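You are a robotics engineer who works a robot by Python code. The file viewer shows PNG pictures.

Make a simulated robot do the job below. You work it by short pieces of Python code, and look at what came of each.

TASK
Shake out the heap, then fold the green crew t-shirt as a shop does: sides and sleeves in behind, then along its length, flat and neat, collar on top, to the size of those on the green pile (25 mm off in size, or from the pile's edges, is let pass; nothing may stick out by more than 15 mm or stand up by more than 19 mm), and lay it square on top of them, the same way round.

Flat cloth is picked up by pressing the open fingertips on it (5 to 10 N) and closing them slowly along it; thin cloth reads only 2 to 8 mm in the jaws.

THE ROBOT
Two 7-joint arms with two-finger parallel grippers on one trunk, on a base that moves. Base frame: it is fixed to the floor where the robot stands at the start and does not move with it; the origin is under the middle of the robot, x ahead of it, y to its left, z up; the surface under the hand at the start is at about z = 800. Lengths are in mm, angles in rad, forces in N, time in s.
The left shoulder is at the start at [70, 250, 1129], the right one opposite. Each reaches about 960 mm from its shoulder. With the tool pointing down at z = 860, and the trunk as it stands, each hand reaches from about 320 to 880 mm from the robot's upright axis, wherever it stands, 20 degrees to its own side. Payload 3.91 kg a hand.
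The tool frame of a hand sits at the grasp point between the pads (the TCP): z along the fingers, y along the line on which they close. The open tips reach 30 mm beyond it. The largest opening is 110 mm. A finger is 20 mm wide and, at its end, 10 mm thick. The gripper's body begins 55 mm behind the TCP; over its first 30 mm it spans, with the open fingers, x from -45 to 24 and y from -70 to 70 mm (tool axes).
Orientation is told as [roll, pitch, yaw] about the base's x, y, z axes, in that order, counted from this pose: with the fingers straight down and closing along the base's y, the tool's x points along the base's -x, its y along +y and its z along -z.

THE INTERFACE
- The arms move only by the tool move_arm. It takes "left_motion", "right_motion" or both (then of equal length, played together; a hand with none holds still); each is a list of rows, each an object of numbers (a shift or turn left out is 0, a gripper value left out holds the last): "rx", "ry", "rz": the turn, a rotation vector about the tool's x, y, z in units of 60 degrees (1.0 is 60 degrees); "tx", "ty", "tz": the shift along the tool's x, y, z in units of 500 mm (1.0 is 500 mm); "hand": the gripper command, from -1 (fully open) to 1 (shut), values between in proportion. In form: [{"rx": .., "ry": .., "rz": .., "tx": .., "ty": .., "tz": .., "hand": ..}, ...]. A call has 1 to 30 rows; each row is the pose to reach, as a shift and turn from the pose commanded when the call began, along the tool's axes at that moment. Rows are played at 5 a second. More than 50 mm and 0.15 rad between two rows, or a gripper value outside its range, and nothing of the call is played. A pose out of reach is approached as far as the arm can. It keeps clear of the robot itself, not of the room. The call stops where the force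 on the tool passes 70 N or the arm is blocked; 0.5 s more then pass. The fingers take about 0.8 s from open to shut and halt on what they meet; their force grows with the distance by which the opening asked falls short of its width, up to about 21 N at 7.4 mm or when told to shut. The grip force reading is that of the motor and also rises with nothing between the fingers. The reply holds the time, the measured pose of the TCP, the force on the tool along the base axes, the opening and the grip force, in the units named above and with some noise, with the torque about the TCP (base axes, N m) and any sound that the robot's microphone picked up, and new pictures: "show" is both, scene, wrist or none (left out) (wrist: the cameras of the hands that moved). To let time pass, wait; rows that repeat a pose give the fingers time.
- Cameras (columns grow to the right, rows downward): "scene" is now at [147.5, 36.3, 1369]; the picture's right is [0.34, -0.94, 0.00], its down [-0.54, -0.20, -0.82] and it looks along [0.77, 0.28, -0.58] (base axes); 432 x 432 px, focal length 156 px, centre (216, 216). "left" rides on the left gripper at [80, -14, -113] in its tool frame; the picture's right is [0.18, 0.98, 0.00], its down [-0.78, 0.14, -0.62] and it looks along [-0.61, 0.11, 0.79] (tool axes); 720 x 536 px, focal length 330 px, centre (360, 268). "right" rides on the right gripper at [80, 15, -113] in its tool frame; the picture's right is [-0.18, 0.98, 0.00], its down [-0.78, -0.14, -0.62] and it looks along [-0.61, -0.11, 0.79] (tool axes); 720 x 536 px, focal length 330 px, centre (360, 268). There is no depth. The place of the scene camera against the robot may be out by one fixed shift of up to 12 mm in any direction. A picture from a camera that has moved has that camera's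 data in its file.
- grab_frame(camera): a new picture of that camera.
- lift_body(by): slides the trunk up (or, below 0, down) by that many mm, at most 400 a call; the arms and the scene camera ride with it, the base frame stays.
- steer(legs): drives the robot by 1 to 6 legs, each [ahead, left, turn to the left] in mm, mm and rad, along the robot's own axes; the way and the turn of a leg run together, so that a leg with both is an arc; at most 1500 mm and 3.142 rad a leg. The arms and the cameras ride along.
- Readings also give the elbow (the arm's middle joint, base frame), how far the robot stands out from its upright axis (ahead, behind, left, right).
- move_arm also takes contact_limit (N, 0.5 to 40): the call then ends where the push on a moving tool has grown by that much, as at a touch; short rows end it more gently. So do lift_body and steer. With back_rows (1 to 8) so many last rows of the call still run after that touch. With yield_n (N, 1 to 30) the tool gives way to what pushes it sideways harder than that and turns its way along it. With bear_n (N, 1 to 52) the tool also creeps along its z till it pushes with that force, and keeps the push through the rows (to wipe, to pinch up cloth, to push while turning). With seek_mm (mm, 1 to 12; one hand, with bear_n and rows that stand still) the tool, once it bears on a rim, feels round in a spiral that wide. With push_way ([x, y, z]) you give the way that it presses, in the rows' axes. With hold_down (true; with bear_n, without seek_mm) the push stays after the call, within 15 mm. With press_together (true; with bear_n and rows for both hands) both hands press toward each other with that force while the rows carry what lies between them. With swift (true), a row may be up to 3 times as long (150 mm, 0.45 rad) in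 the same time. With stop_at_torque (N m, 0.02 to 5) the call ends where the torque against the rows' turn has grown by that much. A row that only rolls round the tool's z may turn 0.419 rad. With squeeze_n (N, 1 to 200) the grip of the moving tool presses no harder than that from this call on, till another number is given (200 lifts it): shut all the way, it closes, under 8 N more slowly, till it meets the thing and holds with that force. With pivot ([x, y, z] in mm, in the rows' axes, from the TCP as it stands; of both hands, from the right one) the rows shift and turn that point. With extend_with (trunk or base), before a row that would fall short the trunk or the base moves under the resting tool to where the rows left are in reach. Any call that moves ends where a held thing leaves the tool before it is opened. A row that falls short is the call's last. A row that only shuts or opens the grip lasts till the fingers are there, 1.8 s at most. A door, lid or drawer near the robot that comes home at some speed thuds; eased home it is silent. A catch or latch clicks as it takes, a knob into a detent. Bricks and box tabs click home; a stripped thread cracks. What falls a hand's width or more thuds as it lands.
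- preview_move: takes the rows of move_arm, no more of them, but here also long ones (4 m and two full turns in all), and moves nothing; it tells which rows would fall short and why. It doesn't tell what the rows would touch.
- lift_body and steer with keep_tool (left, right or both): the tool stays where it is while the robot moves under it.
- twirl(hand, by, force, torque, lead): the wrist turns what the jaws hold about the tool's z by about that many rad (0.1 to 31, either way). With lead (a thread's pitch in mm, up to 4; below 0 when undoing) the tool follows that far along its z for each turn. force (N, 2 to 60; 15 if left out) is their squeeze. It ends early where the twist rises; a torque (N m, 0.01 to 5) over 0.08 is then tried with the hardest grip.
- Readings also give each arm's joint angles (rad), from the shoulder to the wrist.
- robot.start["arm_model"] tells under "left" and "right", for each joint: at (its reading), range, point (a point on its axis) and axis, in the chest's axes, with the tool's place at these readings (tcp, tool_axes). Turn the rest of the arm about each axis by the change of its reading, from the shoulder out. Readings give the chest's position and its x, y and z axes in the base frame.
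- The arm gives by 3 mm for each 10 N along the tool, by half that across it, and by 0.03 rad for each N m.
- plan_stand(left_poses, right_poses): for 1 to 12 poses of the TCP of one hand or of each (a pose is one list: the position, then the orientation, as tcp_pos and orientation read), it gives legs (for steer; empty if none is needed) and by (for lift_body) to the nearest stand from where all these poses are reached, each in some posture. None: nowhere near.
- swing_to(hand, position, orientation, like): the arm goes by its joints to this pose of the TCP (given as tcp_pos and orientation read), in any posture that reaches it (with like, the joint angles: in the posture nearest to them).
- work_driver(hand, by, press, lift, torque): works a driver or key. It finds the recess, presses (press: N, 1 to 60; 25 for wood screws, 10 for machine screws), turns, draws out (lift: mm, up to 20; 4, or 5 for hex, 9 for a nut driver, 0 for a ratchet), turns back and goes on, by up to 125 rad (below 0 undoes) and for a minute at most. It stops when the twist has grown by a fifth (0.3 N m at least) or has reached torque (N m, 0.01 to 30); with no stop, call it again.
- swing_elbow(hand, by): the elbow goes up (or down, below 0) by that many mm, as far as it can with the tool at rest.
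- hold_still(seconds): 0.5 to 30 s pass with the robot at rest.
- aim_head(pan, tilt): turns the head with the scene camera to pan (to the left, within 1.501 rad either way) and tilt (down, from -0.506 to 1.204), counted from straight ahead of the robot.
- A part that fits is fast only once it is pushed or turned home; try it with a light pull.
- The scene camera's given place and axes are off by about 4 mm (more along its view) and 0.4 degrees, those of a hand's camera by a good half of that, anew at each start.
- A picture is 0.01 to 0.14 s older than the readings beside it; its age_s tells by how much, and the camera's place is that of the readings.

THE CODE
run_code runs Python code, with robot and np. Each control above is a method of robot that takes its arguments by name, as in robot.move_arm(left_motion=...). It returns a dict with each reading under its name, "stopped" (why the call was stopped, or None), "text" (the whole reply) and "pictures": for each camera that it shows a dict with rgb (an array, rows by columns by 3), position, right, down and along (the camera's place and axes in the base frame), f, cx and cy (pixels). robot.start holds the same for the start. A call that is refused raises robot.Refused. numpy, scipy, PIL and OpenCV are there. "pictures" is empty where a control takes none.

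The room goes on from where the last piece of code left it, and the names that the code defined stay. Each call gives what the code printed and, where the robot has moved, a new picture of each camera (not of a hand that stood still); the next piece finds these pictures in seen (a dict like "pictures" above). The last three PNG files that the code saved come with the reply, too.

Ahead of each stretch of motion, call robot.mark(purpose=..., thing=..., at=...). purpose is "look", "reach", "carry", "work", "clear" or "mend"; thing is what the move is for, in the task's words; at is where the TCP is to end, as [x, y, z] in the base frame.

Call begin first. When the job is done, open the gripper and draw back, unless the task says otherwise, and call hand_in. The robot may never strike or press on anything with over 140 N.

Request:
begin()

```text
The code runs in /workdir/runs/start0.
clock: 0.0
left_tcp_pos: [427.7, 549.7, 1037.7]
left_orientation: [0.002, -0.007, 0.0]
left_ft_force: [0.0, 0.0, 0.0]
left_torque: [0.0, 0.0, 0.0]
left_finger_gap: 110.0
left_grasp_force: 0.0
left_joint angles: [0.0, 1.496, 0.339, 1.932, 1.611, -1.904, 0.353]
left_elbow: [89.0, 648.8, 1105.0]
right_tcp_pos: [573.4, 72.3, 1103.5]
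right_orientation: [-0.002, 0.002, 0.002]
right_ft_force: [0.0, 0.0, 0.0]
right_torque: [0.0, 0.0, 0.0]
right_finger_gap: 110.0
right_grasp_force: 0.0
right_joint angles: [1.859, 0.119, -1.524, 1.396, -1.304, 1.698, -1.843]
right_elbow: [452.9, -278.1, 1243.2]
trunk travel left (down, up): [-564.0, 376.0]
robot x, y, heading: [-0.1, -2.7, -0.0]
stands out: [620.0, 290.0, 720.0, 340.0]
chest position: [3.8, 2.6, 1128.4]
chest axes: [[1.0, 0.0, -0.0033], [0.0, 1.0, -0.0021], [0.0033, 0.0021, 1.0]]
head pan, tilt: [0.346, 0.614]
at 0 s; pictures: scene, right, left
```

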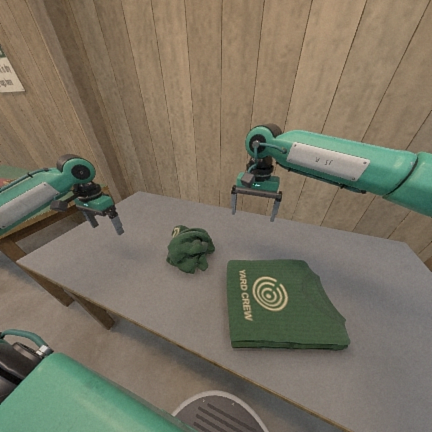

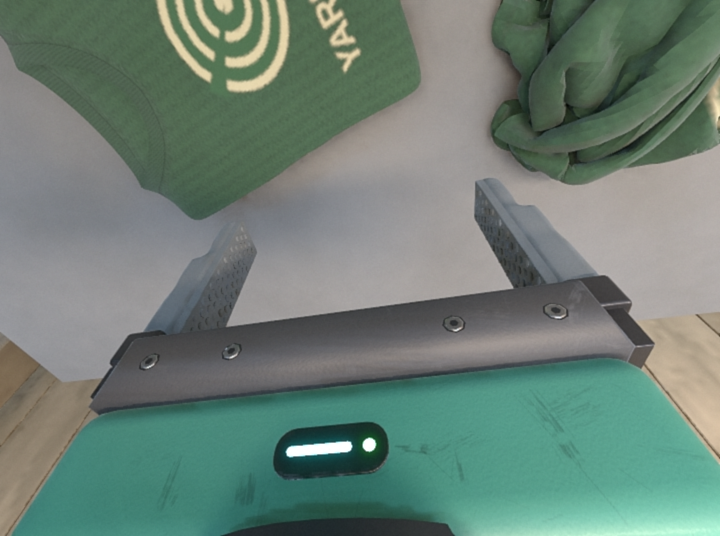

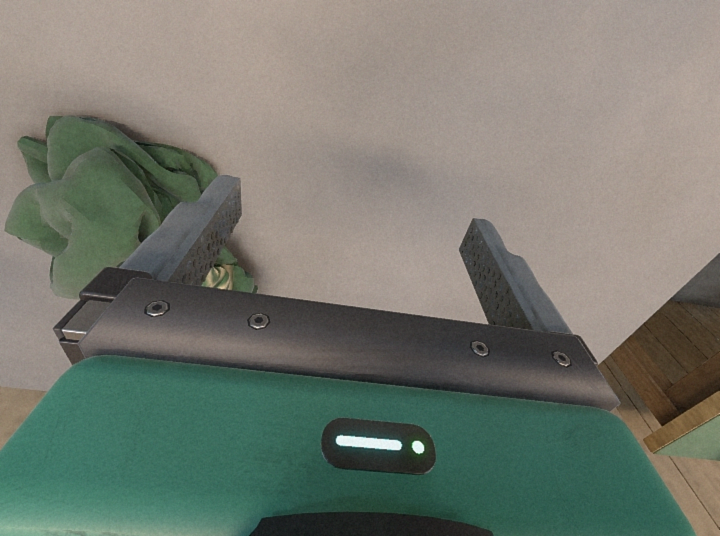

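```python
import numpy as np, cv2, json
from PIL import Image
from scipy.spatial.transform import Rotation as Rot
st=robot.start
print(st.keys())
for k,v in st.items():
    if k not in('pictures','text'): print(k,v)
for c,p in st['pictures'].items():
    print(c,{k:(v if k!='rgb' else v.shape) for k,v in p.items()})
def save(img,name,scale=1,crop=None):
    a=np.asarray(img)
    if crop: a=a[crop[1]:crop[3],crop[0]:crop[2]]
    if scale!=1: a=cv2.resize(a,None,fx=scale,fy=scale,interpolation=cv2.INTER_CUBIC)
    Image.fromarray(a.astype(np.uint8)).save(name)
save(st['pictures']['scene']['rgb'],'s0.png',3)
```

```text
dict_keys(['stopped', 'text', 'clock', 'left_tcp_pos', 'left_orientation', 'left_ft_force', 'left_torque', 'left_finger_gap', 'left_grasp_force', 'left_joint angles', 'left_elbow', 'right_tcp_pos', 'right_orientation', 'right_ft_force', 'right_torque', 'right_finger_gap', 'right_grasp_force', 'right_joint angles', 'right_elbow', 'trunk travel left (down, up)', 'robot x, y, heading', 'stands out', 'chest position', 'chest axes', 'head pan, tilt', 'pictures', 'arm_model'])
stopped None
clock 0.0
left_tcp_pos [427.7, 549.7, 1037.7]
left_orientation [0.002, -0.007, 0.0]
left_ft_force [0.0, 0.0, 0.0]
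left_torque [0.0, 0.0, 0.0]
left_finger_gap 110.0
left_grasp_force 0.0
left_joint angles [0.0, 1.496, 0.339, 1.932, 1.611, -1.904, 0.353]
left_elbow [89.0, 648.8, 1105.0]
right_tcp_pos [573.4, 72.3, 1103.5]
right_orientation [-0.002, 0.002, 0.002]
right_ft_force [0.0, 0.0, 0.0]
right_torque [0.0, 0.0, 0.0]
right_finger_gap 110.0
right_grasp_force 0.0
right_joint angles [1.859, 0.119, -1.524, 1.396, -1.304, 1.698, -1.843]
right_elbow [452.9, -278.1, 1243.2]
trunk travel left (down, up) [-564.0, 376.0]
robot x, y, heading [-0.1, -2.7, -0.0]
stands out [620.0, 290.0, 720.0, 340.0]
chest position [3.8, 2.6, 1128.4]
chest axes [[1.0, 0.0, -0.0033], [0.0, 1.0, -0.0021], [0.0033, 0.0021, 1.0]]
head pan, tilt [0.346, 0.614]
arm_model {'left': {'at': [0.00052, 1.49505, 0.33807, 1.93121, 1.61164, -1.90503, 0.35325], 'range': [[-1.15192, 2.96706], [-0.40143, 2.56563], [-2.56563, 2.56563], [0.03491, 2.51327], [-2.86234, 2.86234], [-2.00713, 2.00713], [-3.00197, 3.00197]], 'point': [[66.2, 172.0, 0.9], [66.2, 247.6, 1.1], [66.3, 367.3, -7.7], [85.2, 647.0, -21.7], [196.2, 626.9, 19.4], [418.0, 544.2, 104.7], [418.8, 544.5, 49.7]], 'axis': [[0.0, -1.0, -0.0021], [1.0, 0.0, 0.0038], [-0.0003, -0.9973, 0.0736], [0.3352, -0.0694, -0.9396], [-0.8815, 0.3289, -0.3388], [-0.3459, -0.9382, -0.0107], [-0.0145, -0.0061, 0.9999]], 'slides': [False, False, False, False, False, False, False], 'tcp': [420.7, 545.3, -85.3], 'tool_axes': [[-0.9999, 0.0, -0.0145], [-0.0001, 1.0, 0.0061], [0.0145, 0.0061, -0.9999]]}, 'right': {'at': [1.85878, 0.11921, -1.52297, 1.39609, -1.30394, 1.69838, -1.84254], 'range': [[-1.15192, 2.96706], [-0.40143, 2.56563], [-2.56563, 2.56563], [0.03491, 2.51327], [-2.86234, 2.86234], [-2.00713, 2.00713], [-3.00197, 3.00197]], 'point': [[66.2, -176.8, 0.2], [66.2, -252.4, 0.0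], [180.4, -266.7, 34.2], [448.7, -280.4, 115.6], [498.3, -173.0, 136.4], [564.7, 67.4, 169.2], [565.0, 67.5, 114.2]], 'axis': [[0.0, -1.0, -0.0021], [0.2872, 0.002, -0.9579], [0.9511, -0.1195, 0.2849], [-0.2923, -0.0495, 0.955], [0.2639, 0.9557, 0.1303], [-0.9637, 0.2668, -0.005], [0.0057, 0.0017, -1.0]], 'slides': [False, False, False, False, False, False, False], 'tcp': [565.8, 67.8, -20.8], 'tool_axes': [[-1.0, -0.0017, -0.0057], [-0.0017, 1.0, 0.0017], [0.0057, 0.0017, -1.0]]}}
scene {'position': array([ 147.5,   36.3, 1369. ]), 'right': array([ 3.386e-01, -9.409e-01,  8.000e-04]), 'down': array([-0.5446, -0.1967, -0.8153]), 'along': array([ 0.7673,  0.2756, -0.5791]), 'f': 155.9, 'cx': 216.0, 'cy': 216.0, 'age_s': 0.124, 'rgb': (432, 432, 3)}
right {'position': array([ 492.8,   86.9, 1217.1]), 'right': array([ 0.1774,  0.9841, -0.0024]), 'down': array([ 0.7763, -0.1384,  0.615 ]), 'along': array([ 0.6049, -0.111 , -0.7885]), 'f': 330.2, 'cx': 360.0, 'cy': 268.0, 'age_s': 0.101, 'rgb': (536, 720, 3)}
left {'position': array([ 346.5,  535.6, 1150.6]), 'right': array([-1.773e-01,  9.842e-01,  6.000e-04]), 'down': array([0.7707, 0.1385, 0.622 ]), 'along': array([ 0.612 ,  0.1107, -0.7831]), 'f': 330.2, 'cx': 360.0, 'cy': 268.0, 'age_s': 0.095, 'rgb': (536, 720, 3)}
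at 0 s; pictures: s0.png
```

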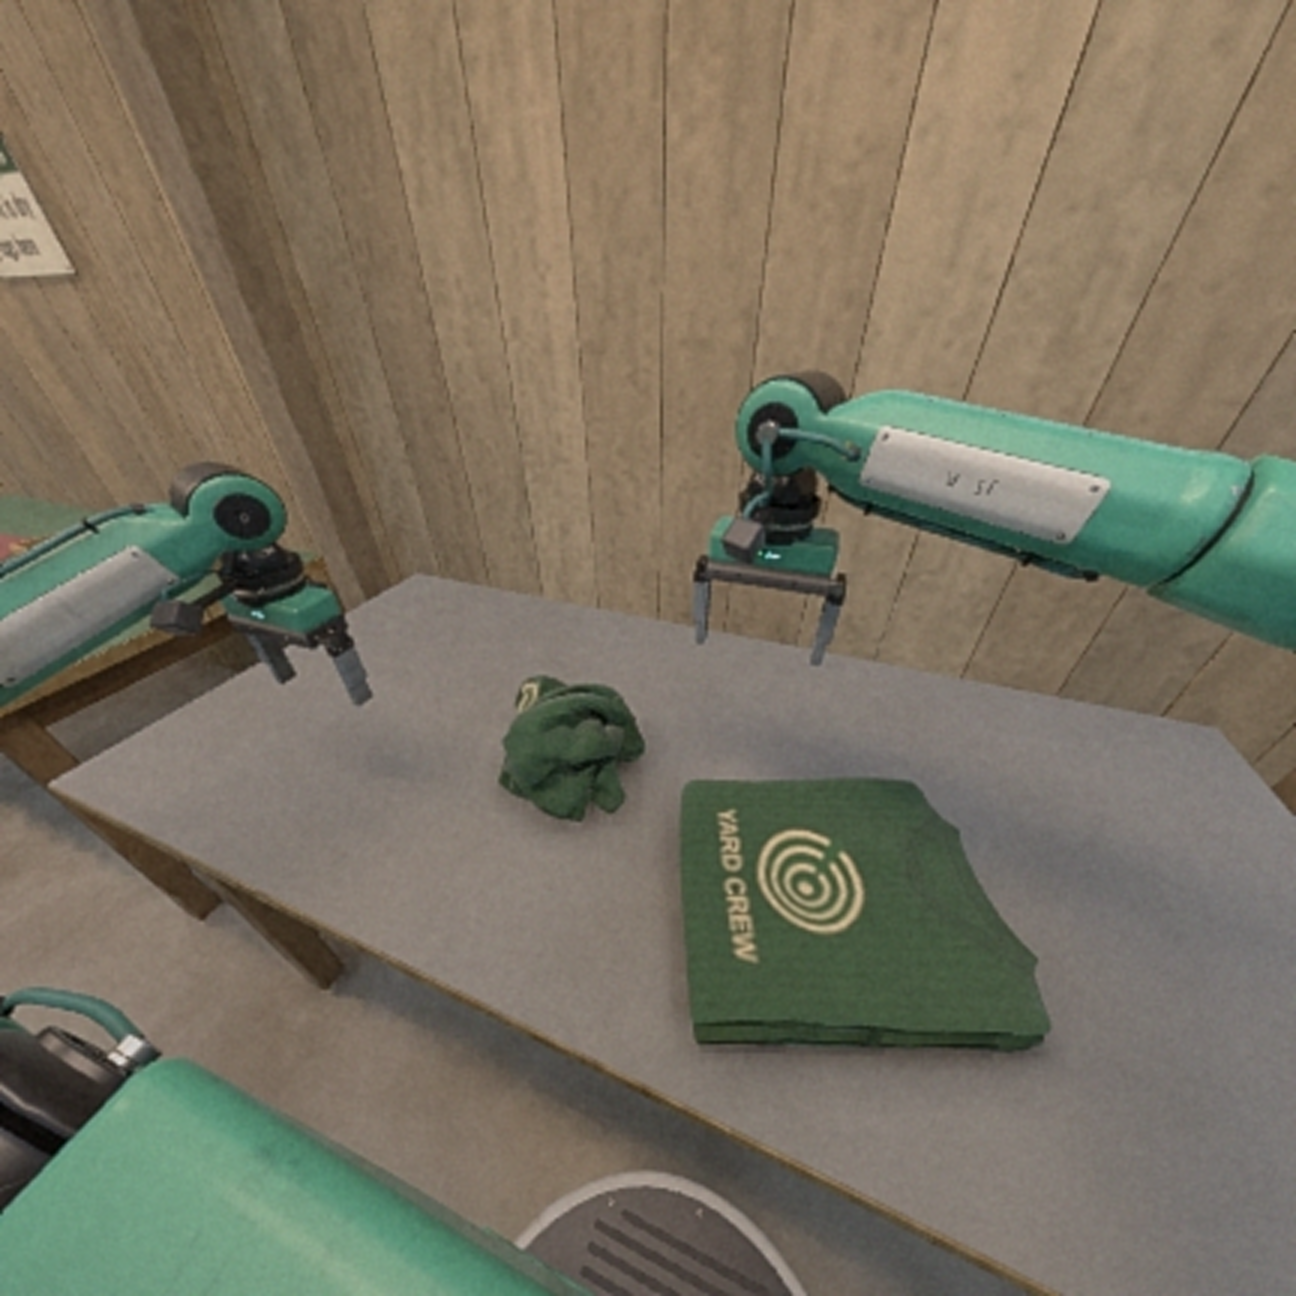

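```python
def ray(p,u,v):
    d=np.array(p['along'])+(u-p['cx'])/p['f']*np.array(p['right'])+(v-p['cy'])/p['f']*np.array(p['down'])
    return np.array(p['position'],float),d
def onz(p,u,v,z=800):
    o,d=ray(p,u,v); t=(z-o[2])/d[2]; return o+t*d
def proj(p,X):
    X=np.asarray(X,float)-np.array(p['position'])
    zc=X@np.array(p['along'])
    return np.stack([p['cx']+p['f']*(X@np.array(p['right']))/zc,p['cy']+p['f']*(X@np.array(p['down']))/zc],-1)
def ortho(p,z=800,xr=(150,1050),yr=(-700,1000),res=1.5,grid=100,name=None,img=None):
    # top view: up = +x, left = +y
    xs=np.arange(xr[1],xr[0],-res); ys=np.arange(yr[1],yr[0],-res)
    X,Y=np.meshgrid(xs,ys,indexing='ij')
    P=np.stack([X,Y,np.full_like(X,z,dtype=float)],-1)
    uv=proj(p,P).astype(np.float32)
    zc=(P-np.array(p['position']))@np.array(p['along'])
    src=p['rgb'] if img is None else img
    o=cv2.remap(np.asarray(src).astype(np.uint8),uv[...,0]-0.5,uv[...,1]-0.5,cv2.INTER_CUBIC)
    o[zc<=0]=0
    o=np.ascontiguousarray(o)
    if grid:
        ov=o.copy()
        for x in range(int(np.ceil(xr[0]/grid))*grid,xr[1]+1,grid):
            r=int(round((xr[1]-x)/res)); cv2.line(ov,(0,r),(o.shape[1],r),(255,255,0),1)
        for y in range(int(np.ceil(yr[0]/grid))*grid,yr[1]+1,grid):
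            c=int(round((yr[1]-y)/res)); cv2.line(ov,(c,0),(c,o.shape[0]),(255,255,0),1)
        o=cv2.addWeighted(ov,0.3,o,0.7,0)
        for x in range(int(np.ceil(xr[0]/grid))*grid,xr[1]+1,grid):
            r=int(round((xr[1]-x)/res)); cv2.putText(o,str(x),(2,r-2),cv2.FONT_HERSHEY_SIMPLEX,0.4,(255,255,0),1)
        for y in range(int(np.ceil(yr[0]/grid))*grid,yr[1]+1,grid):
            c=int(round((yr[1]-y)/res)); cv2.putText(o,str(y),(c+2,12),cv2.FONT_HERSHEY_SIMPLEX,0.4,(255,255,0),1)
    if name: Image.fromarray(o).save(name)
    return o
P0=st['pictures']
ortho(P0['scene'],name='o1.png')
ortho(P0['right'],z=820,xr=(250,850),yr=(-350,450),res=0.8,name='o2.png')
for uv in [(50,785),(417,575),(1218,728),(1055,1295),(600,1065)]:
    print(uv,onz(P0['scene'],uv[0]/3,uv[1]/3))
for uv in [(685,783),(914,781),(1050,1030),(695,1025)]:
    print(uv,onz(P0['scene'],uv[0]/3,uv[1]/3,825))
```

```text
(50, 785) [ 268.9793189  1023.61819625  800.        ]
(417, 575) [1009.43616538 1006.37910806  800.        ]
(1218, 728) [1009.274601   -681.11202069  800.        ]
(1055, 1295) [ 250.40261728 -235.58232289  800.        ]
(600, 1065) [255.09874662 122.02993145 800.        ]
(685, 783) [572.94298036 132.75137713 825.        ]
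(914, 781) [ 687.81873412 -175.43834368  825.        ]
(1050, 1030) [ 415.72560599 -267.01354007  825.        ]
(695, 1025) [306.94917603  46.19809459 825.        ]
at 0 s; pictures: o1.png, o2.png
```

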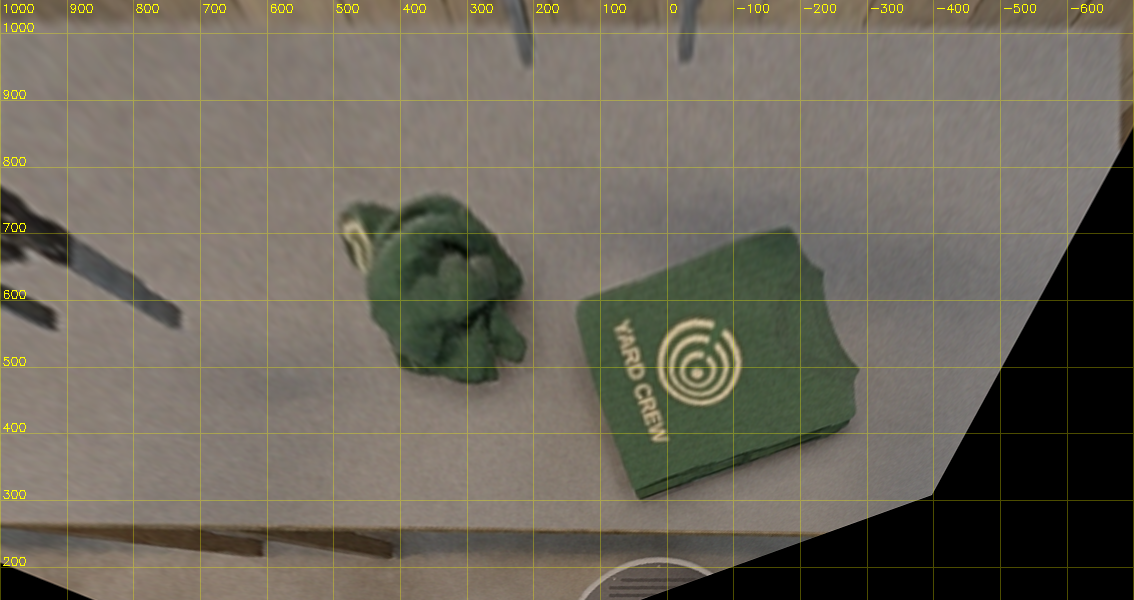

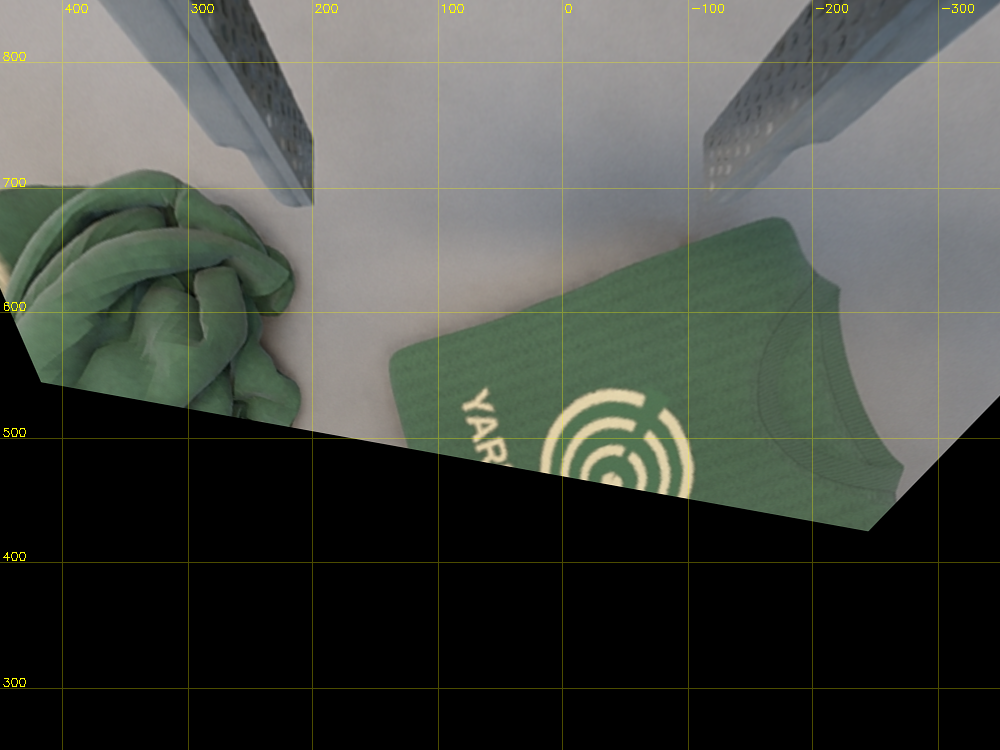

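```python
def avg(cam,n=6):
    ps=[robot.grab_frame(camera=cam) for i in range(n)]
    ps=[p['pictures'][cam] if 'pictures' in p else p for p in ps]
    q=dict(ps[-1]); q['rgb']=np.mean([p['rgb'].astype(float) for p in ps],0)
    return q
def enh(a,g=0.7,k=1.25):
    return np.clip(255*(np.clip(np.asarray(a,float),0,255)/255)**g*k-25,0,255)
r=robot.grab_frame(camera='scene'); print(r.keys(), r.get('text'))
A={c:avg(c) for c in('scene','left','right')}
save(enh(A['scene']['rgb']),'a.png',10,(155,215,225,285))
save(enh(A['left']['rgb']),'b.png',3.5,(0,100,280,320))
save(enh(A['right']['rgb']),'c.png',3.5,(470,0,720,200))
```

```text
dict_keys(['stopped', 'text', 'taken', 'pictures']) taken
at 0 s; pictures: a.png, b.png, c.png
```

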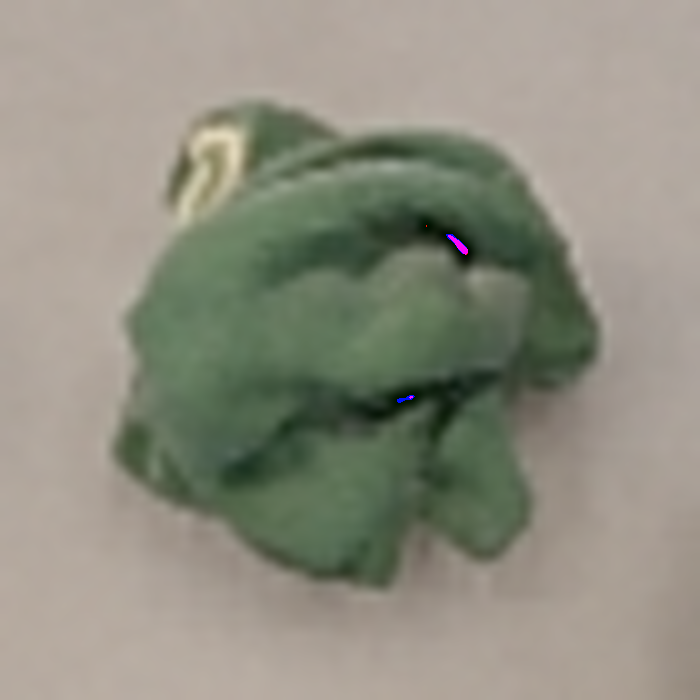

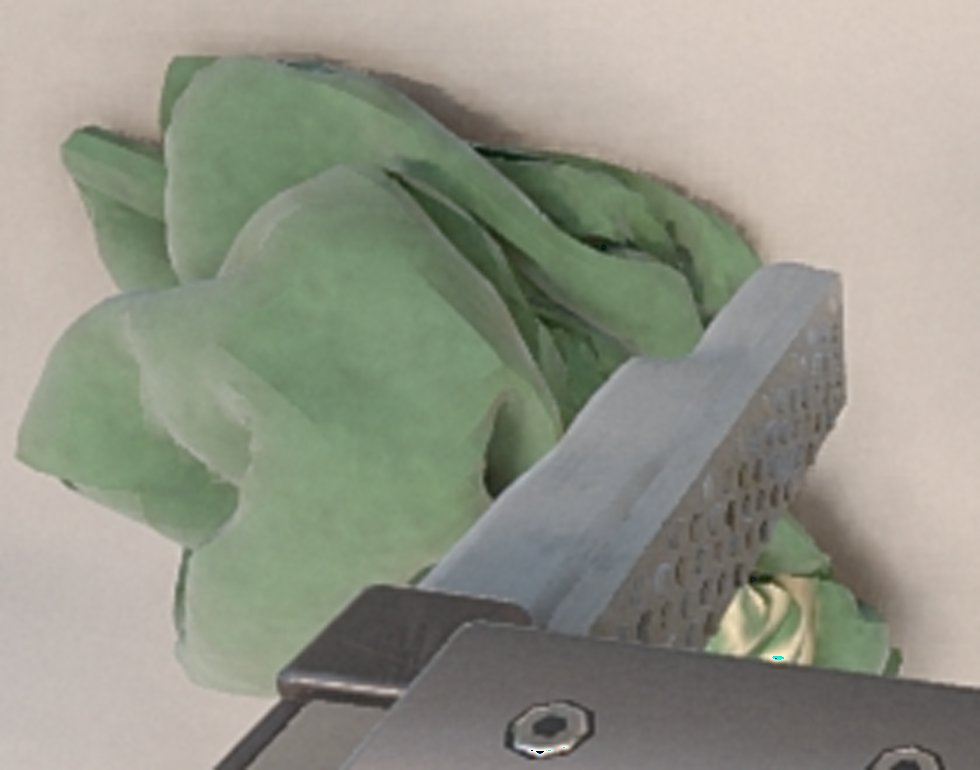

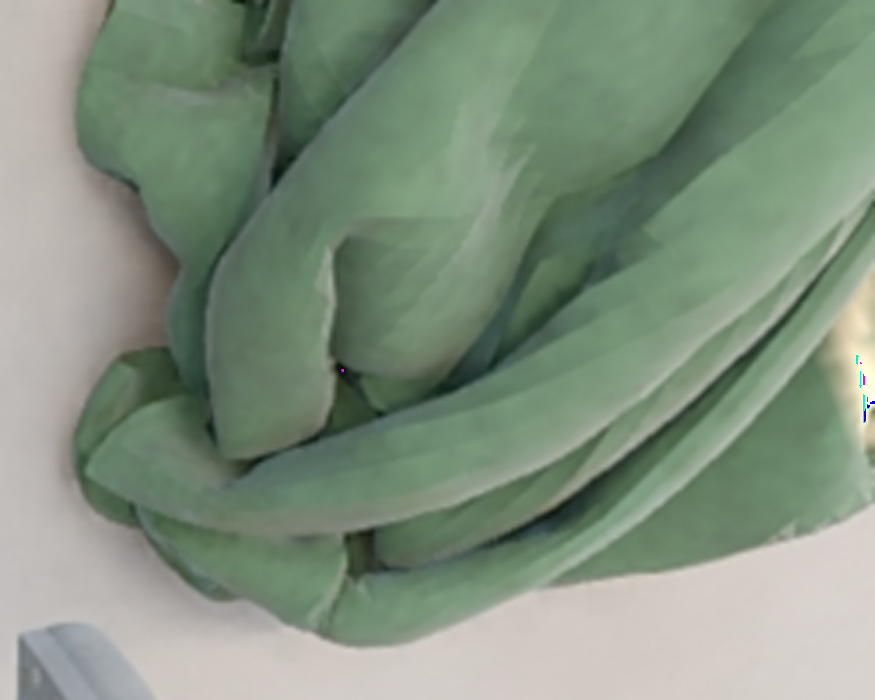

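```python
def tri(*obs):
    M=np.zeros((3,3)); b=np.zeros(3); L=[]
    for p,u,v in obs:
        o,d=ray(p,u,v); d=d/np.linalg.norm(d); Q=np.eye(3)-np.outer(d,d); M+=Q; b+=Q@o; L.append((o,Q))
    X=np.linalg.solve(M,b)
    return X.round(1),[round(float(np.linalg.norm(Q@(X-o))),1) for o,Q in L]
def enh(a,g=0.7,k=1.25):
    return np.clip(255*(np.clip(np.asarray(a,float),0,255)/255)**g*k-25,0,255)
def save(img,name,scale=1,crop=None):
    a=np.asarray(img).astype(np.float32)
    if crop: a=a[max(crop[1],0):crop[3],max(crop[0],0):crop[2]]
    if scale!=1: a=cv2.resize(a,None,fx=scale,fy=scale,interpolation=cv2.INTER_CUBIC)
    Image.fromarray(np.clip(a,0,255).astype(np.uint8)).save(name)
print('fold tip',tri((A['right'],535,130),(A['scene'],207.5,243),(A['left'],5.7,230)))
print('low tab',tri((A['scene'],204,270.8),(A['left'],20,138)))
print('pile corner',tri((A['scene'],685/3,783/3),(A['right'],420,85)),tri((A['scene'],914/3,781/3),(A['right'],197,218)))
print('collar pt',tri((A['scene'],958/3,829/3),(A['right'],143,188)),tri((A['scene'],1037/3,961/3),(A['right'],17,67)))
for uv in [(205,918),(335,988)]: print('leg',onz(A['scene'],uv[0]/3,uv[1]/3,0))
for uv in [(0,705),(230,620),(320,560)]:
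    print('bench',[onz(A['scene'],uv[0]/3,uv[1]/3,z).round() for z in (700,800,900)])
print('bench L',[onz(A['left'],645,440,z).round() for z in (600,700,800,900)])
print('tab edge L',onz(A['left'],719,255),onz(A['left'],610,360))
R0=np.array([[-1,0,0],[0,1,0],[0,0,-1.]]).T
def o2R(o): return Rot.from_euler('xyz',o).as_matrix()@R0
def R2o(R): return Rot.from_matrix(R@R0.T).as_euler('xyz')
print(o2R(st['left_orientation']).round(3))
import inspect
print([m for m in dir(robot) if not m.startswith('_')])
```

```text
fold tip (array([592.4, 231.3, 881.9]), [19.3, 3.7, 18.2])
low tab (array([507.6, 217.5, 807.1]), [2.7, 2.7])
pile corner (array([562.3, 132.8, 838.7]), [2.5, 2.5]) (array([ 666.4, -164.2,  841.7]), [5.0, 5.0])
collar pt (array([ 619.9, -219. ,  825.5]), [2.5, 2.5]) (array([ 476.1, -269.4,  826.4]), [2.4, 2.4])
leg [ 319.76209742 1408.85909567    0.        ]
leg [316.5856631  926.47075271   0.        ]
bench [array([ 376., 1567.,  700.]), array([ 342., 1338.,  800.]), array([ 307., 1110.,  900.])]
bench [array([ 774., 1458.,  700.]), array([ 680., 1245.,  800.]), array([ 587., 1033.,  900.])]
bench [array([1140., 1563.,  700.]), array([ 992., 1334.,  800.]), array([ 843., 1106.,  900.])]
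bench L [array([1380., 1775.,  600.]), array([1192., 1550.,  700.]), array([1004., 1325.,  800.]), array([ 817., 1100.,  900.])]
tab edge L [ 515.46761264 1046.24323484  800.        ] [ 744.94228546 1050.23774264  800.        ]
[[-1.    -0.     0.007]
 [ 0.     1.     0.002]
 [-0.007  0.002 -1.   ]]
['Refused', 'start']
at 0 s; pictures: none, as the robot has not moved
```

```python
from scipy.interpolate import PchipInterpolator, CubicSpline
from scipy.spatial.transform import Slerp
S=dict(st)
def upd(r,pr=True):
    global S
    S.update({k:v for k,v in r.items() if k not in('pictures',)})
    if pr:
        print('t',r.get('clock'),'stopped:',r.get('stopped'))
        for h in('left','right'):
            if h+'_tcp_pos' in r: print(' ',h,r[h+'_tcp_pos'],r[h+'_orientation'],'F',r.get(h+'_ft_force'),'gap',r.get(h+'_finger_gap'),'gf',r.get(h+'_grasp_force'),'q',r.get(h+'_joint angles'),'elb',r.get(h+'_elbow'))
        print('  base',r.get('robot x, y, heading'),'chest',r.get('chest position'),[ (k,v) for k,v in r.items() if 'sound' in k or 'heard' in k])
    return r
def pose(h): return np.array(S[h+'_tcp_pos'],float),o2R(S[h+'_orientation'])
GR={'left':110.,'right':110.}
def g2h(g): return float(np.clip(1-2*g/110.,-1,1))
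def torows(h,P,Rs,G,base=None):
    p0,Rb=pose(h) if base is None else base
    rows=[]
    for p,R,g in zip(P,Rs,G):
        t=Rb.T@(np.asarray(p)-p0)/500.; rv=Rot.from_matrix(Rb.T@R).as_rotvec()/(np.pi/3)
        rows.append(dict(tx=float(t[0]),ty=float(t[1]),tz=float(t[2]),rx=float(rv[0]),ry=float(rv[1]),rz=float(rv[2]),hand=g2h(g)))
    return rows
def asR(o):
    o=np.asarray(o,float); return o if o.shape==(3,3) else o2R(o)
def plan(W,step=42,rstep=0.125,ease=True,nmin=1):
    """W: {hand:[(pos,ori or None,gap or None),...]} same count for each hand. smooth path through waypoints"""
    K={}
    for h,w in W.items():
        p,R=pose(h); g=GR[h]; k=[(p,R,g)]
        for x in w:
            x=list(x)+[None]*(3-len(x))
            p=p if x[0] is None else np.array(x[0],float); R=R if x[1] is None else asR(x[1]); g=g if x[2] is None else x[2]
            k.append((p,R,g))
        K[h]=k
    n=len(next(iter(K.values())))
    seg=[max(1e-3,max(max(np.linalg.norm(k[i+1][0]-k[i][0])/step,Rot.from_matrix(k[i][1].T@k[i+1][1]).magnitude()/rstep) for k in K.values())) for i in range(n-1)]
    s=np.r_[0,np.cumsum(seg)]
    F={h:(PchipInterpolator(s,np.array([x[0] for x in k])) if n>2 else (lambda u,k=k:k[0][0]+np.outer(u/s[-1],k[1][0]-k[0][0])),Slerp(s,Rot.from_matrix([x[1] for x in k])),[x[2] for x in k]) for h,k in K.items()}
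    u=np.linspace(0,s[-1],600); c=np.zeros(599)
    for h,(fp,fr,g) in F.items():
        pp=fp(u); rr=fr(u)
        c=np.maximum(c,np.maximum(np.linalg.norm(np.diff(pp,axis=0),axis=1)/step,(rr[:-1].inv()*rr[1:]).magnitude()/rstep))
    c=np.r_[0,np.cumsum(c+1e-9)]; T=c[-1]
    N=max(nmin,int(np.ceil(T+(1.2 if ease and T>1.5 else 0))))
    w=np.ones(N)
    if ease and T>1.5 and N>=4: w[0]=0.45; w[-1]=0.35
    while (w/w.sum()*T).max()>1.0:
        N+=1; w=np.ones(N); w[0]=0.45; w[-1]=0.35
    uu=np.clip(np.interp(np.cumsum(w)/w.sum()*T,c,u),0,s[-1])
    return {h:(fp(uu),fr(uu).as_matrix(),np.interp(uu,s,g)) for h,(fp,fr,g) in F.items()}
def play(T,preview=False,pr=True,**kw):
    N=len(next(iter(T.values()))[0]); r=None
    if preview:
        idx=np.unique(np.linspace(0,N-1,min(N,30)).round().astype(int))
        r=robot.preview_move(**{h+'_motion':torows(h,P[idx],R[idx],G[idx]) for h,(P,R,G) in T.items()})
        print(N,'rows;',r['text']); return r
    nch=int(np.ceil(N/30)); bounds=np.linspace(0,N,nch+1).round().astype(int); base={h:None for h in T}
    for a,b in zip(bounds[:-1],bounds[1:]):
        r=robot.move_arm(**{h+'_motion':torows(h,P[a:b],R[a:b],G[a:b],base[h]) for h,(P,R,G) in T.items()},**kw)
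        upd(r,pr and (b==N or r['stopped'] is not None))
        for h,(P,R,G) in T.items(): GR[h]=float(G[b-1])
        if r['stopped']: print(r['text'][:600]); break
    return r
def go(L=None,R=None,step=42,rstep=0.125,preview=False,ease=True,nmin=1,**kw):
    W={}
    if L is not None: W['left']=L
    if R is not None: W['right']=R
    return play(plan(W,step,rstep,ease,nmin),preview=preview,**kw)
robot.mark(purpose='reach',thing='heap of the green crew t-shirt',at=[573,612,1103])
r=upd(robot.steer(legs=[[0,540,0]]))
print(r['text'])
B={c:avg(c) for c in('scene','left','right')}
save(enh(B['scene']['rgb']),'a.png',3)
```

```text
t 3.6 stopped: None
  left [427.0, 1094.9, 1037.2] [0.0, -0.007, 0.001] F [0.2, -0.2, 0.0] gap 110.0 gf 0.1 q [0.0, 1.492, 0.339, 1.93, 1.611, -1.908, 0.353] elb [88.1, 1192.8, 1104.1]
  right [573.2, 617.4, 1103.4] [-0.005, 0.002, 0.004] F [-0.2, 0.0, 0.5] gap 110.0 gf 0.1 q [1.859, 0.119, -1.524, 1.395, -1.304, 1.7, -1.843] elb [453.0, 266.9, 1242.8]
  base [-2.8, 545.0, 0.002] chest [4.0, 546.6, 1128.3] []
clock: 3.6
left_tcp_pos: [427.0, 1094.9, 1037.2]
left_orientation: [0.0, -0.007, 0.001]
left_ft_force: [0.2, -0.2, 0.0]
left_torque: [0.04, 0.02, 0.0]
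left_finger_gap: 110.0
left_grasp_force: 0.1
left_joint angles: [0.0, 1.492, 0.339, 1.93, 1.611, -1.908, 0.353]
left_elbow: [88.1, 1192.8, 1104.1]
right_tcp_pos: [573.2, 617.4, 1103.4]
right_orientation: [-0.005, 0.002, 0.004]
right_ft_force: [-0.2, 0.0, 0.5]
right_torque: [0.01, -0.02, 0.0]
right_finger_gap: 110.0
right_grasp_force: 0.1
right_joint angles: [1.859, 0.119, -1.524, 1.395, -1.304, 1.7, -1.843]
right_elbow: [453.0, 266.9, 1242.8]
trunk travel left (down, up): [-564.0, 376.0]
robot x, y, heading: [-2.8, 545.0, 0.002]
stands out: [620.0, 290.0, 720.0, 340.0]
chest position: [4.0, 546.6, 1128.3]
chest axes: [[1.0, 0.0012, -0.0034], [-0.0012, 1.0, -0.0027], [0.0034, 0.0027, 1.0]]
head pan, tilt: [0.346, 0.614]
at 4 s; pictures: scene, right, left, a.png
```

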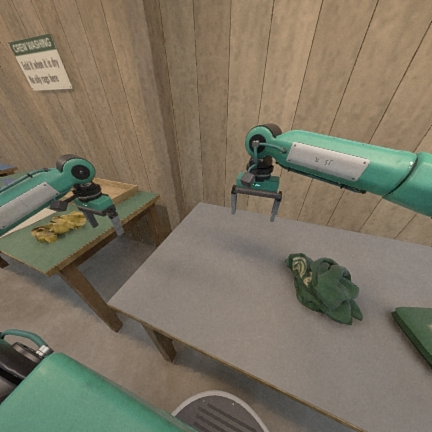

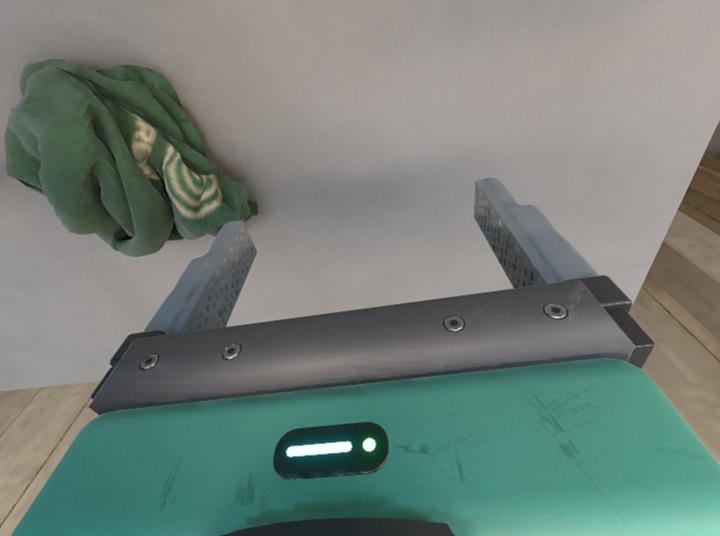

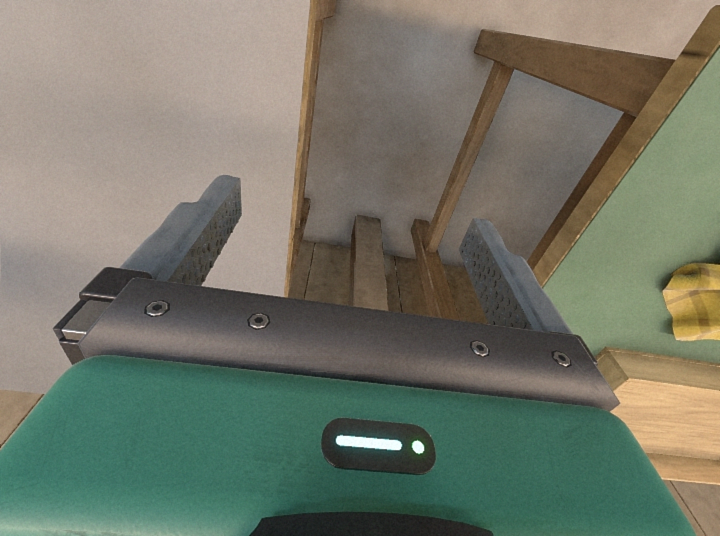

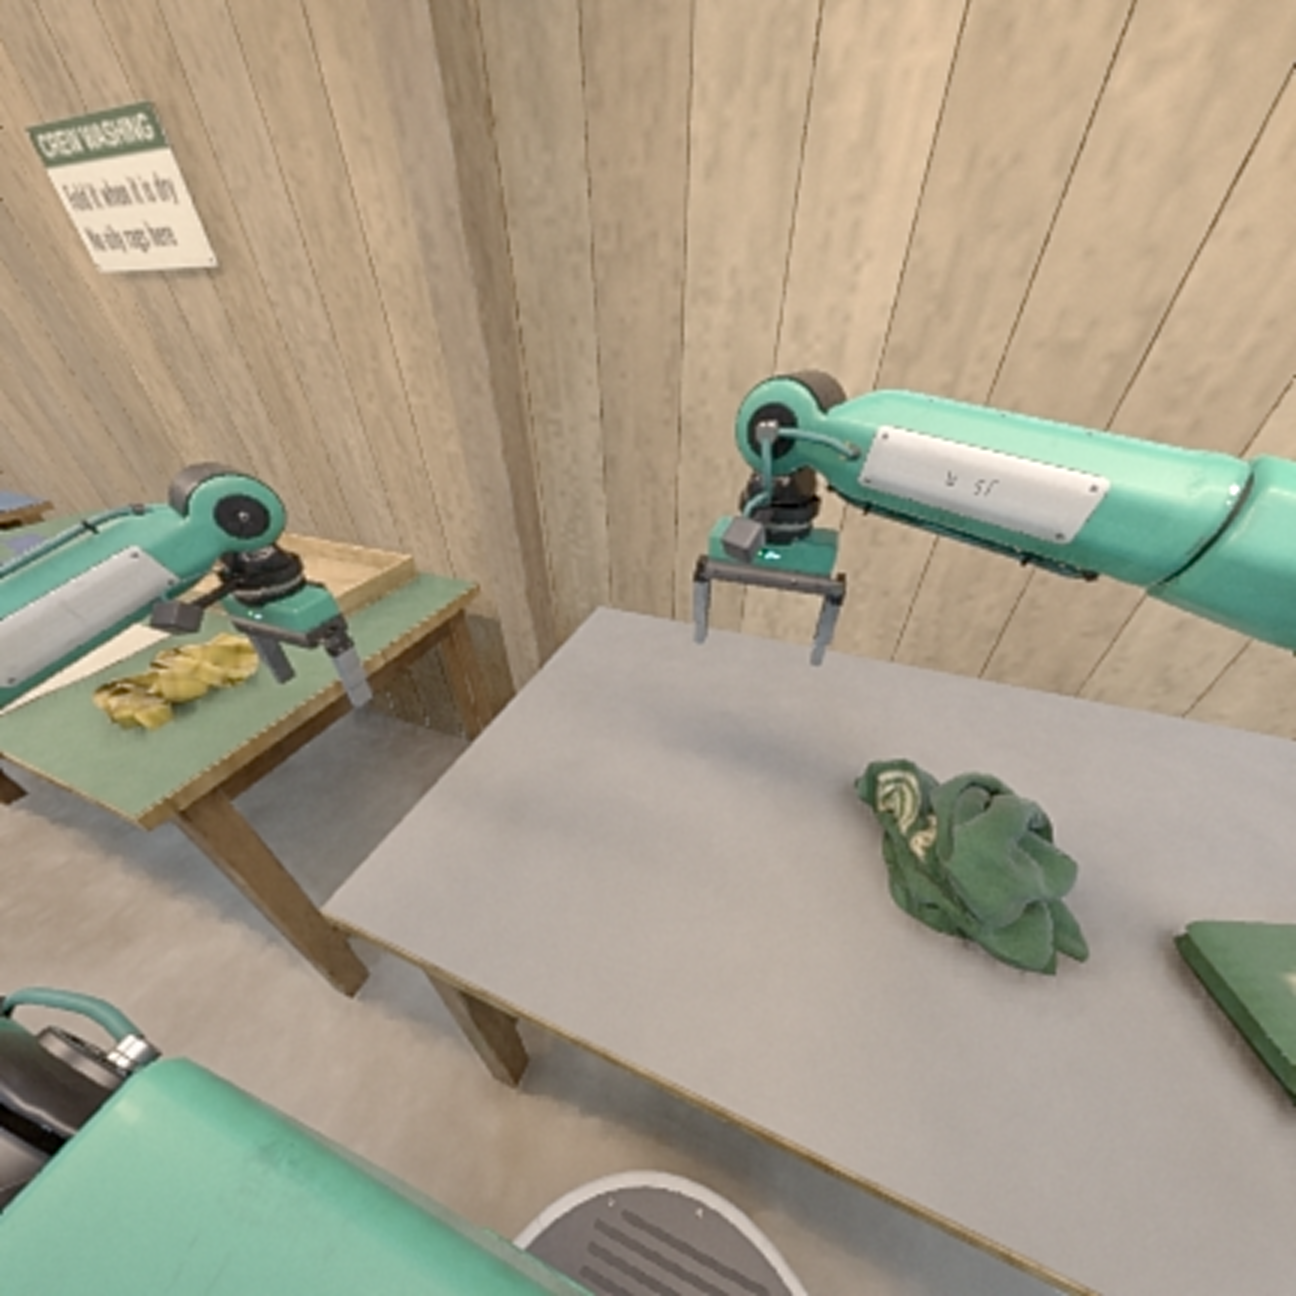

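```python
save(enh(B['right']['rgb']),'a.png',4.5,(0,45,275,265))
save(enh(B['scene']['rgb']),'b.png',10,(275,245,370,332))
print(tri((B['right'],257,208),(B['scene'],854/3,784/3),(A['left'],257,289)))
```

```text
(array([685.4, 445. , 794.2]), [1.3, 3.4, 3.4])
at 4 s; pictures: a.png, b.png
```

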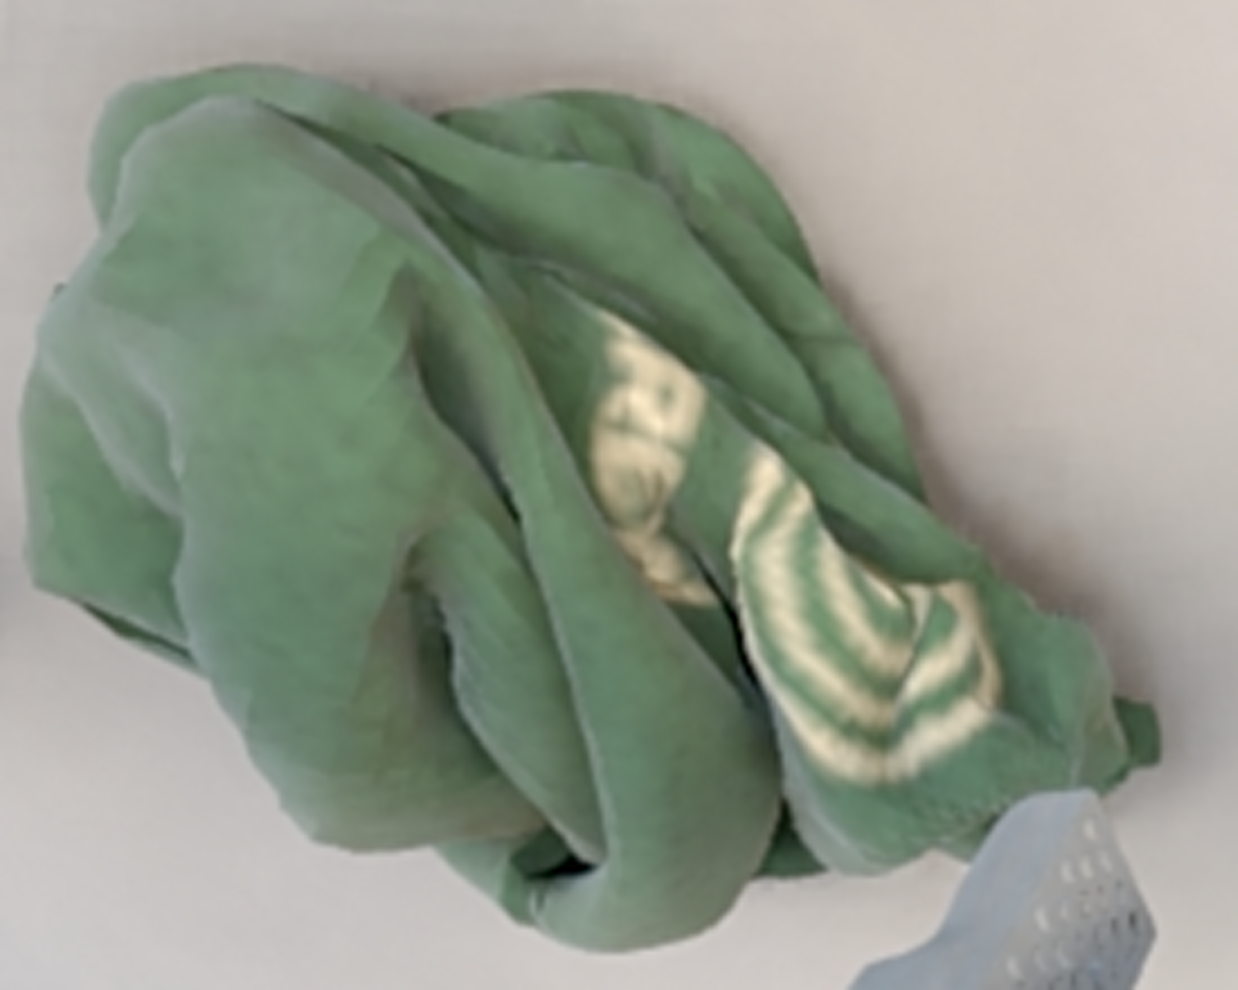

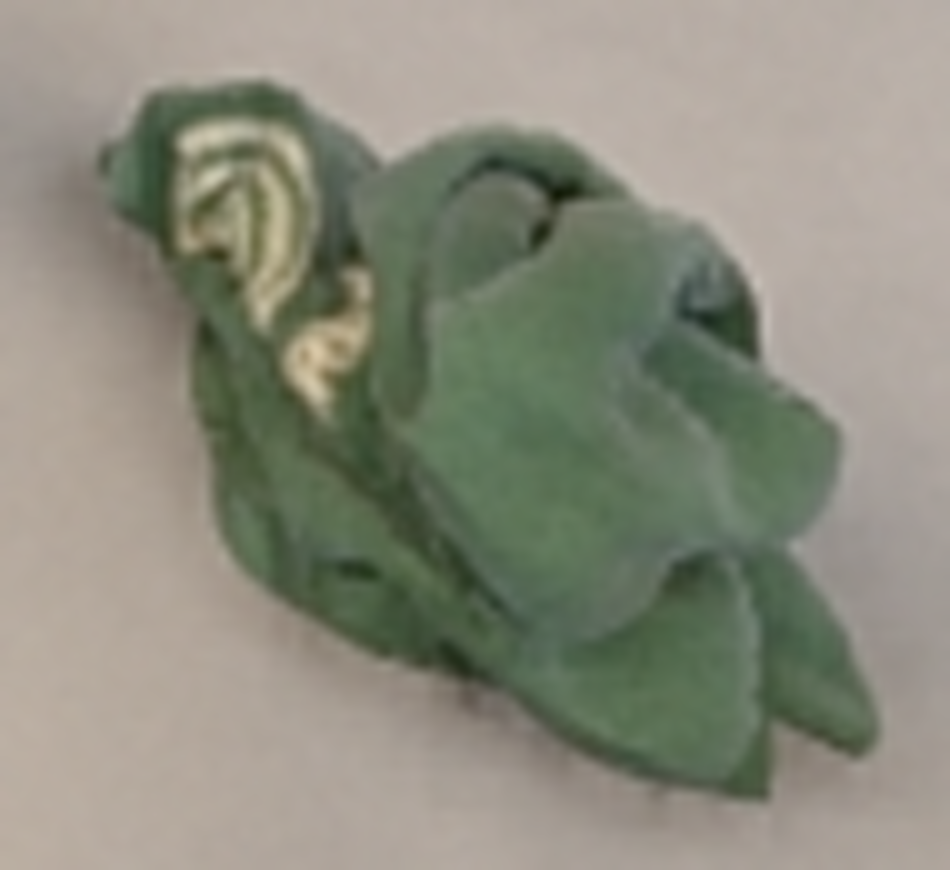

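```python
robot.mark(purpose='reach',thing='collar of the green crew t-shirt',at=[665,420,930])
go(R=[([665,420,930],[0,0,0],90)])
C={c:avg(c) for c in('right',)}
save(enh(C['right']['rgb']),'a.png',3,(150,0,570,310))
```

```text
t 6.4 stopped: None
  left [426.9, 1093.7, 1037.5] [0.002, -0.007, 0.001] F [0.3, 0.0, 0.5] gap 110.0 gf 0.1 q [0.0, 1.491, 0.34, 1.929, 1.609, -1.909, 0.351] elb [88.1, 1193.2, 1103.0]
  right [663.0, 419.1, 931.3] [-0.002, 0.002, -0.002] F [-0.4, -0.4, 0.2] gap 91.0 gf 0.1 q [1.628, 0.483, -1.674, 1.456, -1.513, 1.501, -2.171] elb [433.0, 125.9, 1148.2]
  base [-2.8, 545.0, 0.002] chest [4.0, 545.2, 1128.7] []
at 6 s; pictures: scene, right, a.png
```

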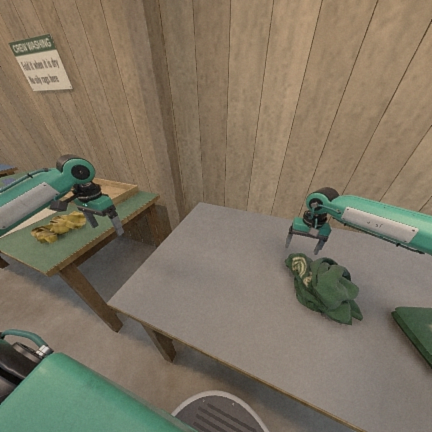

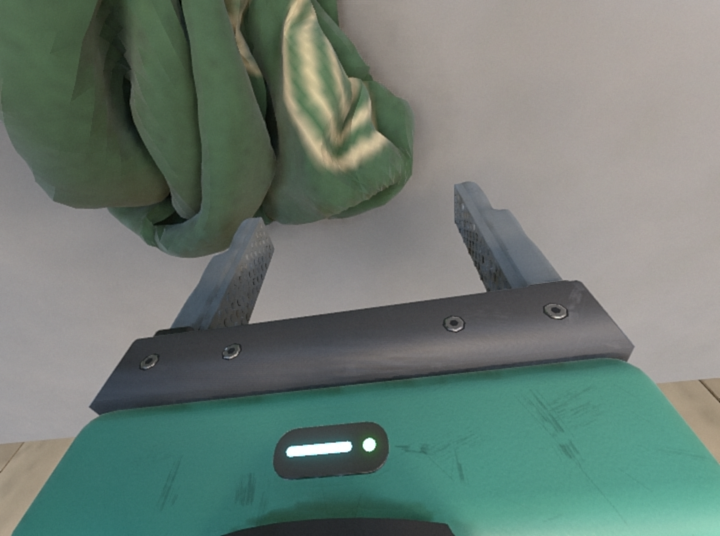

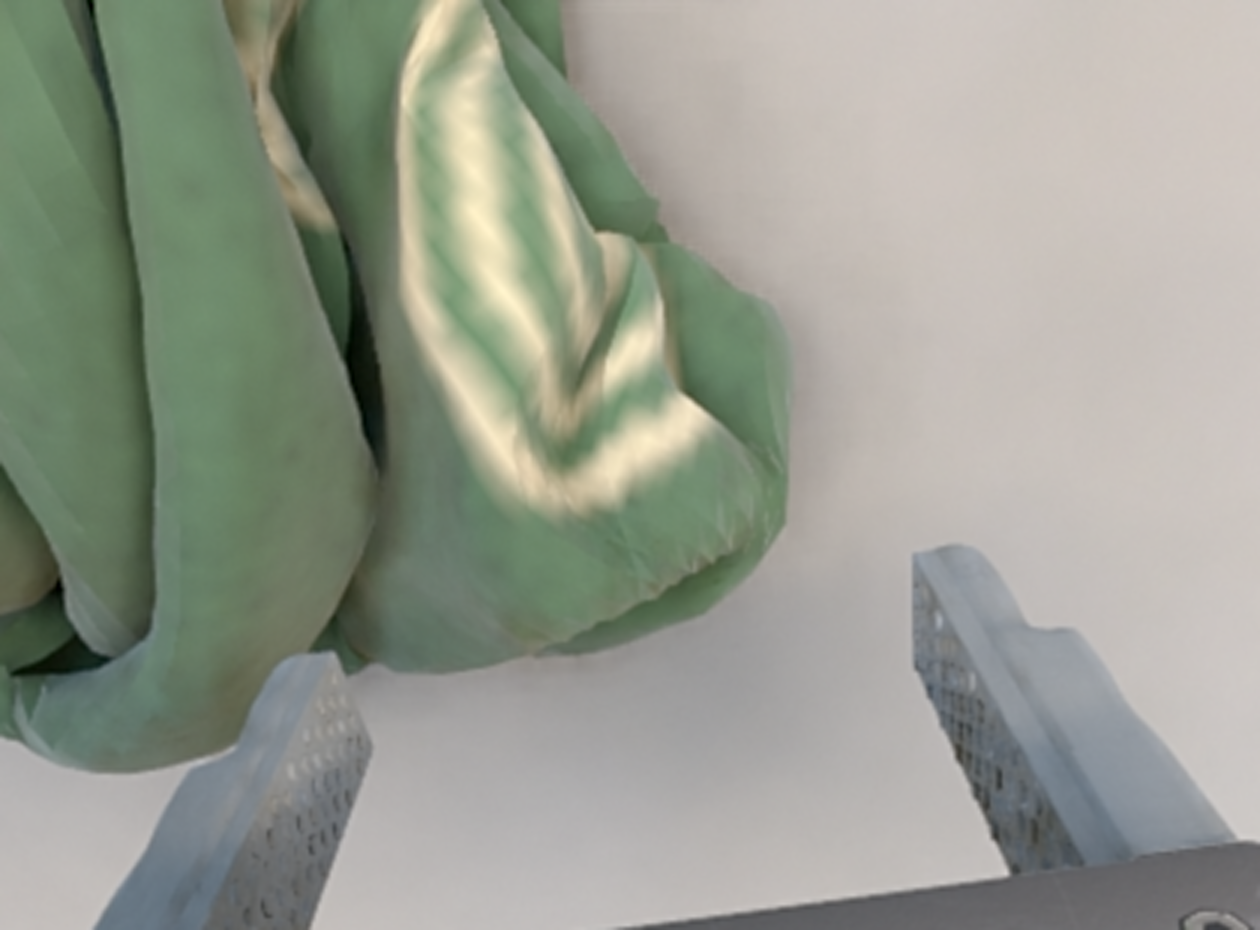

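```python
print(tri((C['right'],338.3,170.7),(B['right'],194.4,218.3)))
print(tri((C['right'],377.7,130.7),(B['right'],221.6,203.2)))
print(tri((C['right'],350,78),(B['right'],200,175)))
for uv in [(413,115),(411,175),(385,204),(300,224),(275,160)]:
    print(uv,onz(C['right'],*uv,820).round(),onz(C['right'],*uv,840).round())
ortho(C['right'],z=830,xr=(550,800),yr=(250,550),res=0.35,grid=50,name='a.png',img=enh(C['right']['rgb']));
```

```text
(array([642.8, 411.3, 885.7]), [0.4, 0.4])
(array([638.7, 434.2, 857.4]), [3.7, 3.7])
(array([607.5, 423. , 852.7]), [0.8, 0.8])
(413, 115) [640. 457. 820.] [635. 455. 840.]
(411, 175) [679. 452. 820.] [671. 450. 840.]
(385, 204) [699. 431. 820.] [688. 431. 840.]
(300, 224) [704. 363. 820.] [693. 369. 840.]
(275, 160) [652. 361. 820.] [646. 367. 840.]
at 6 s; pictures: a.png
```

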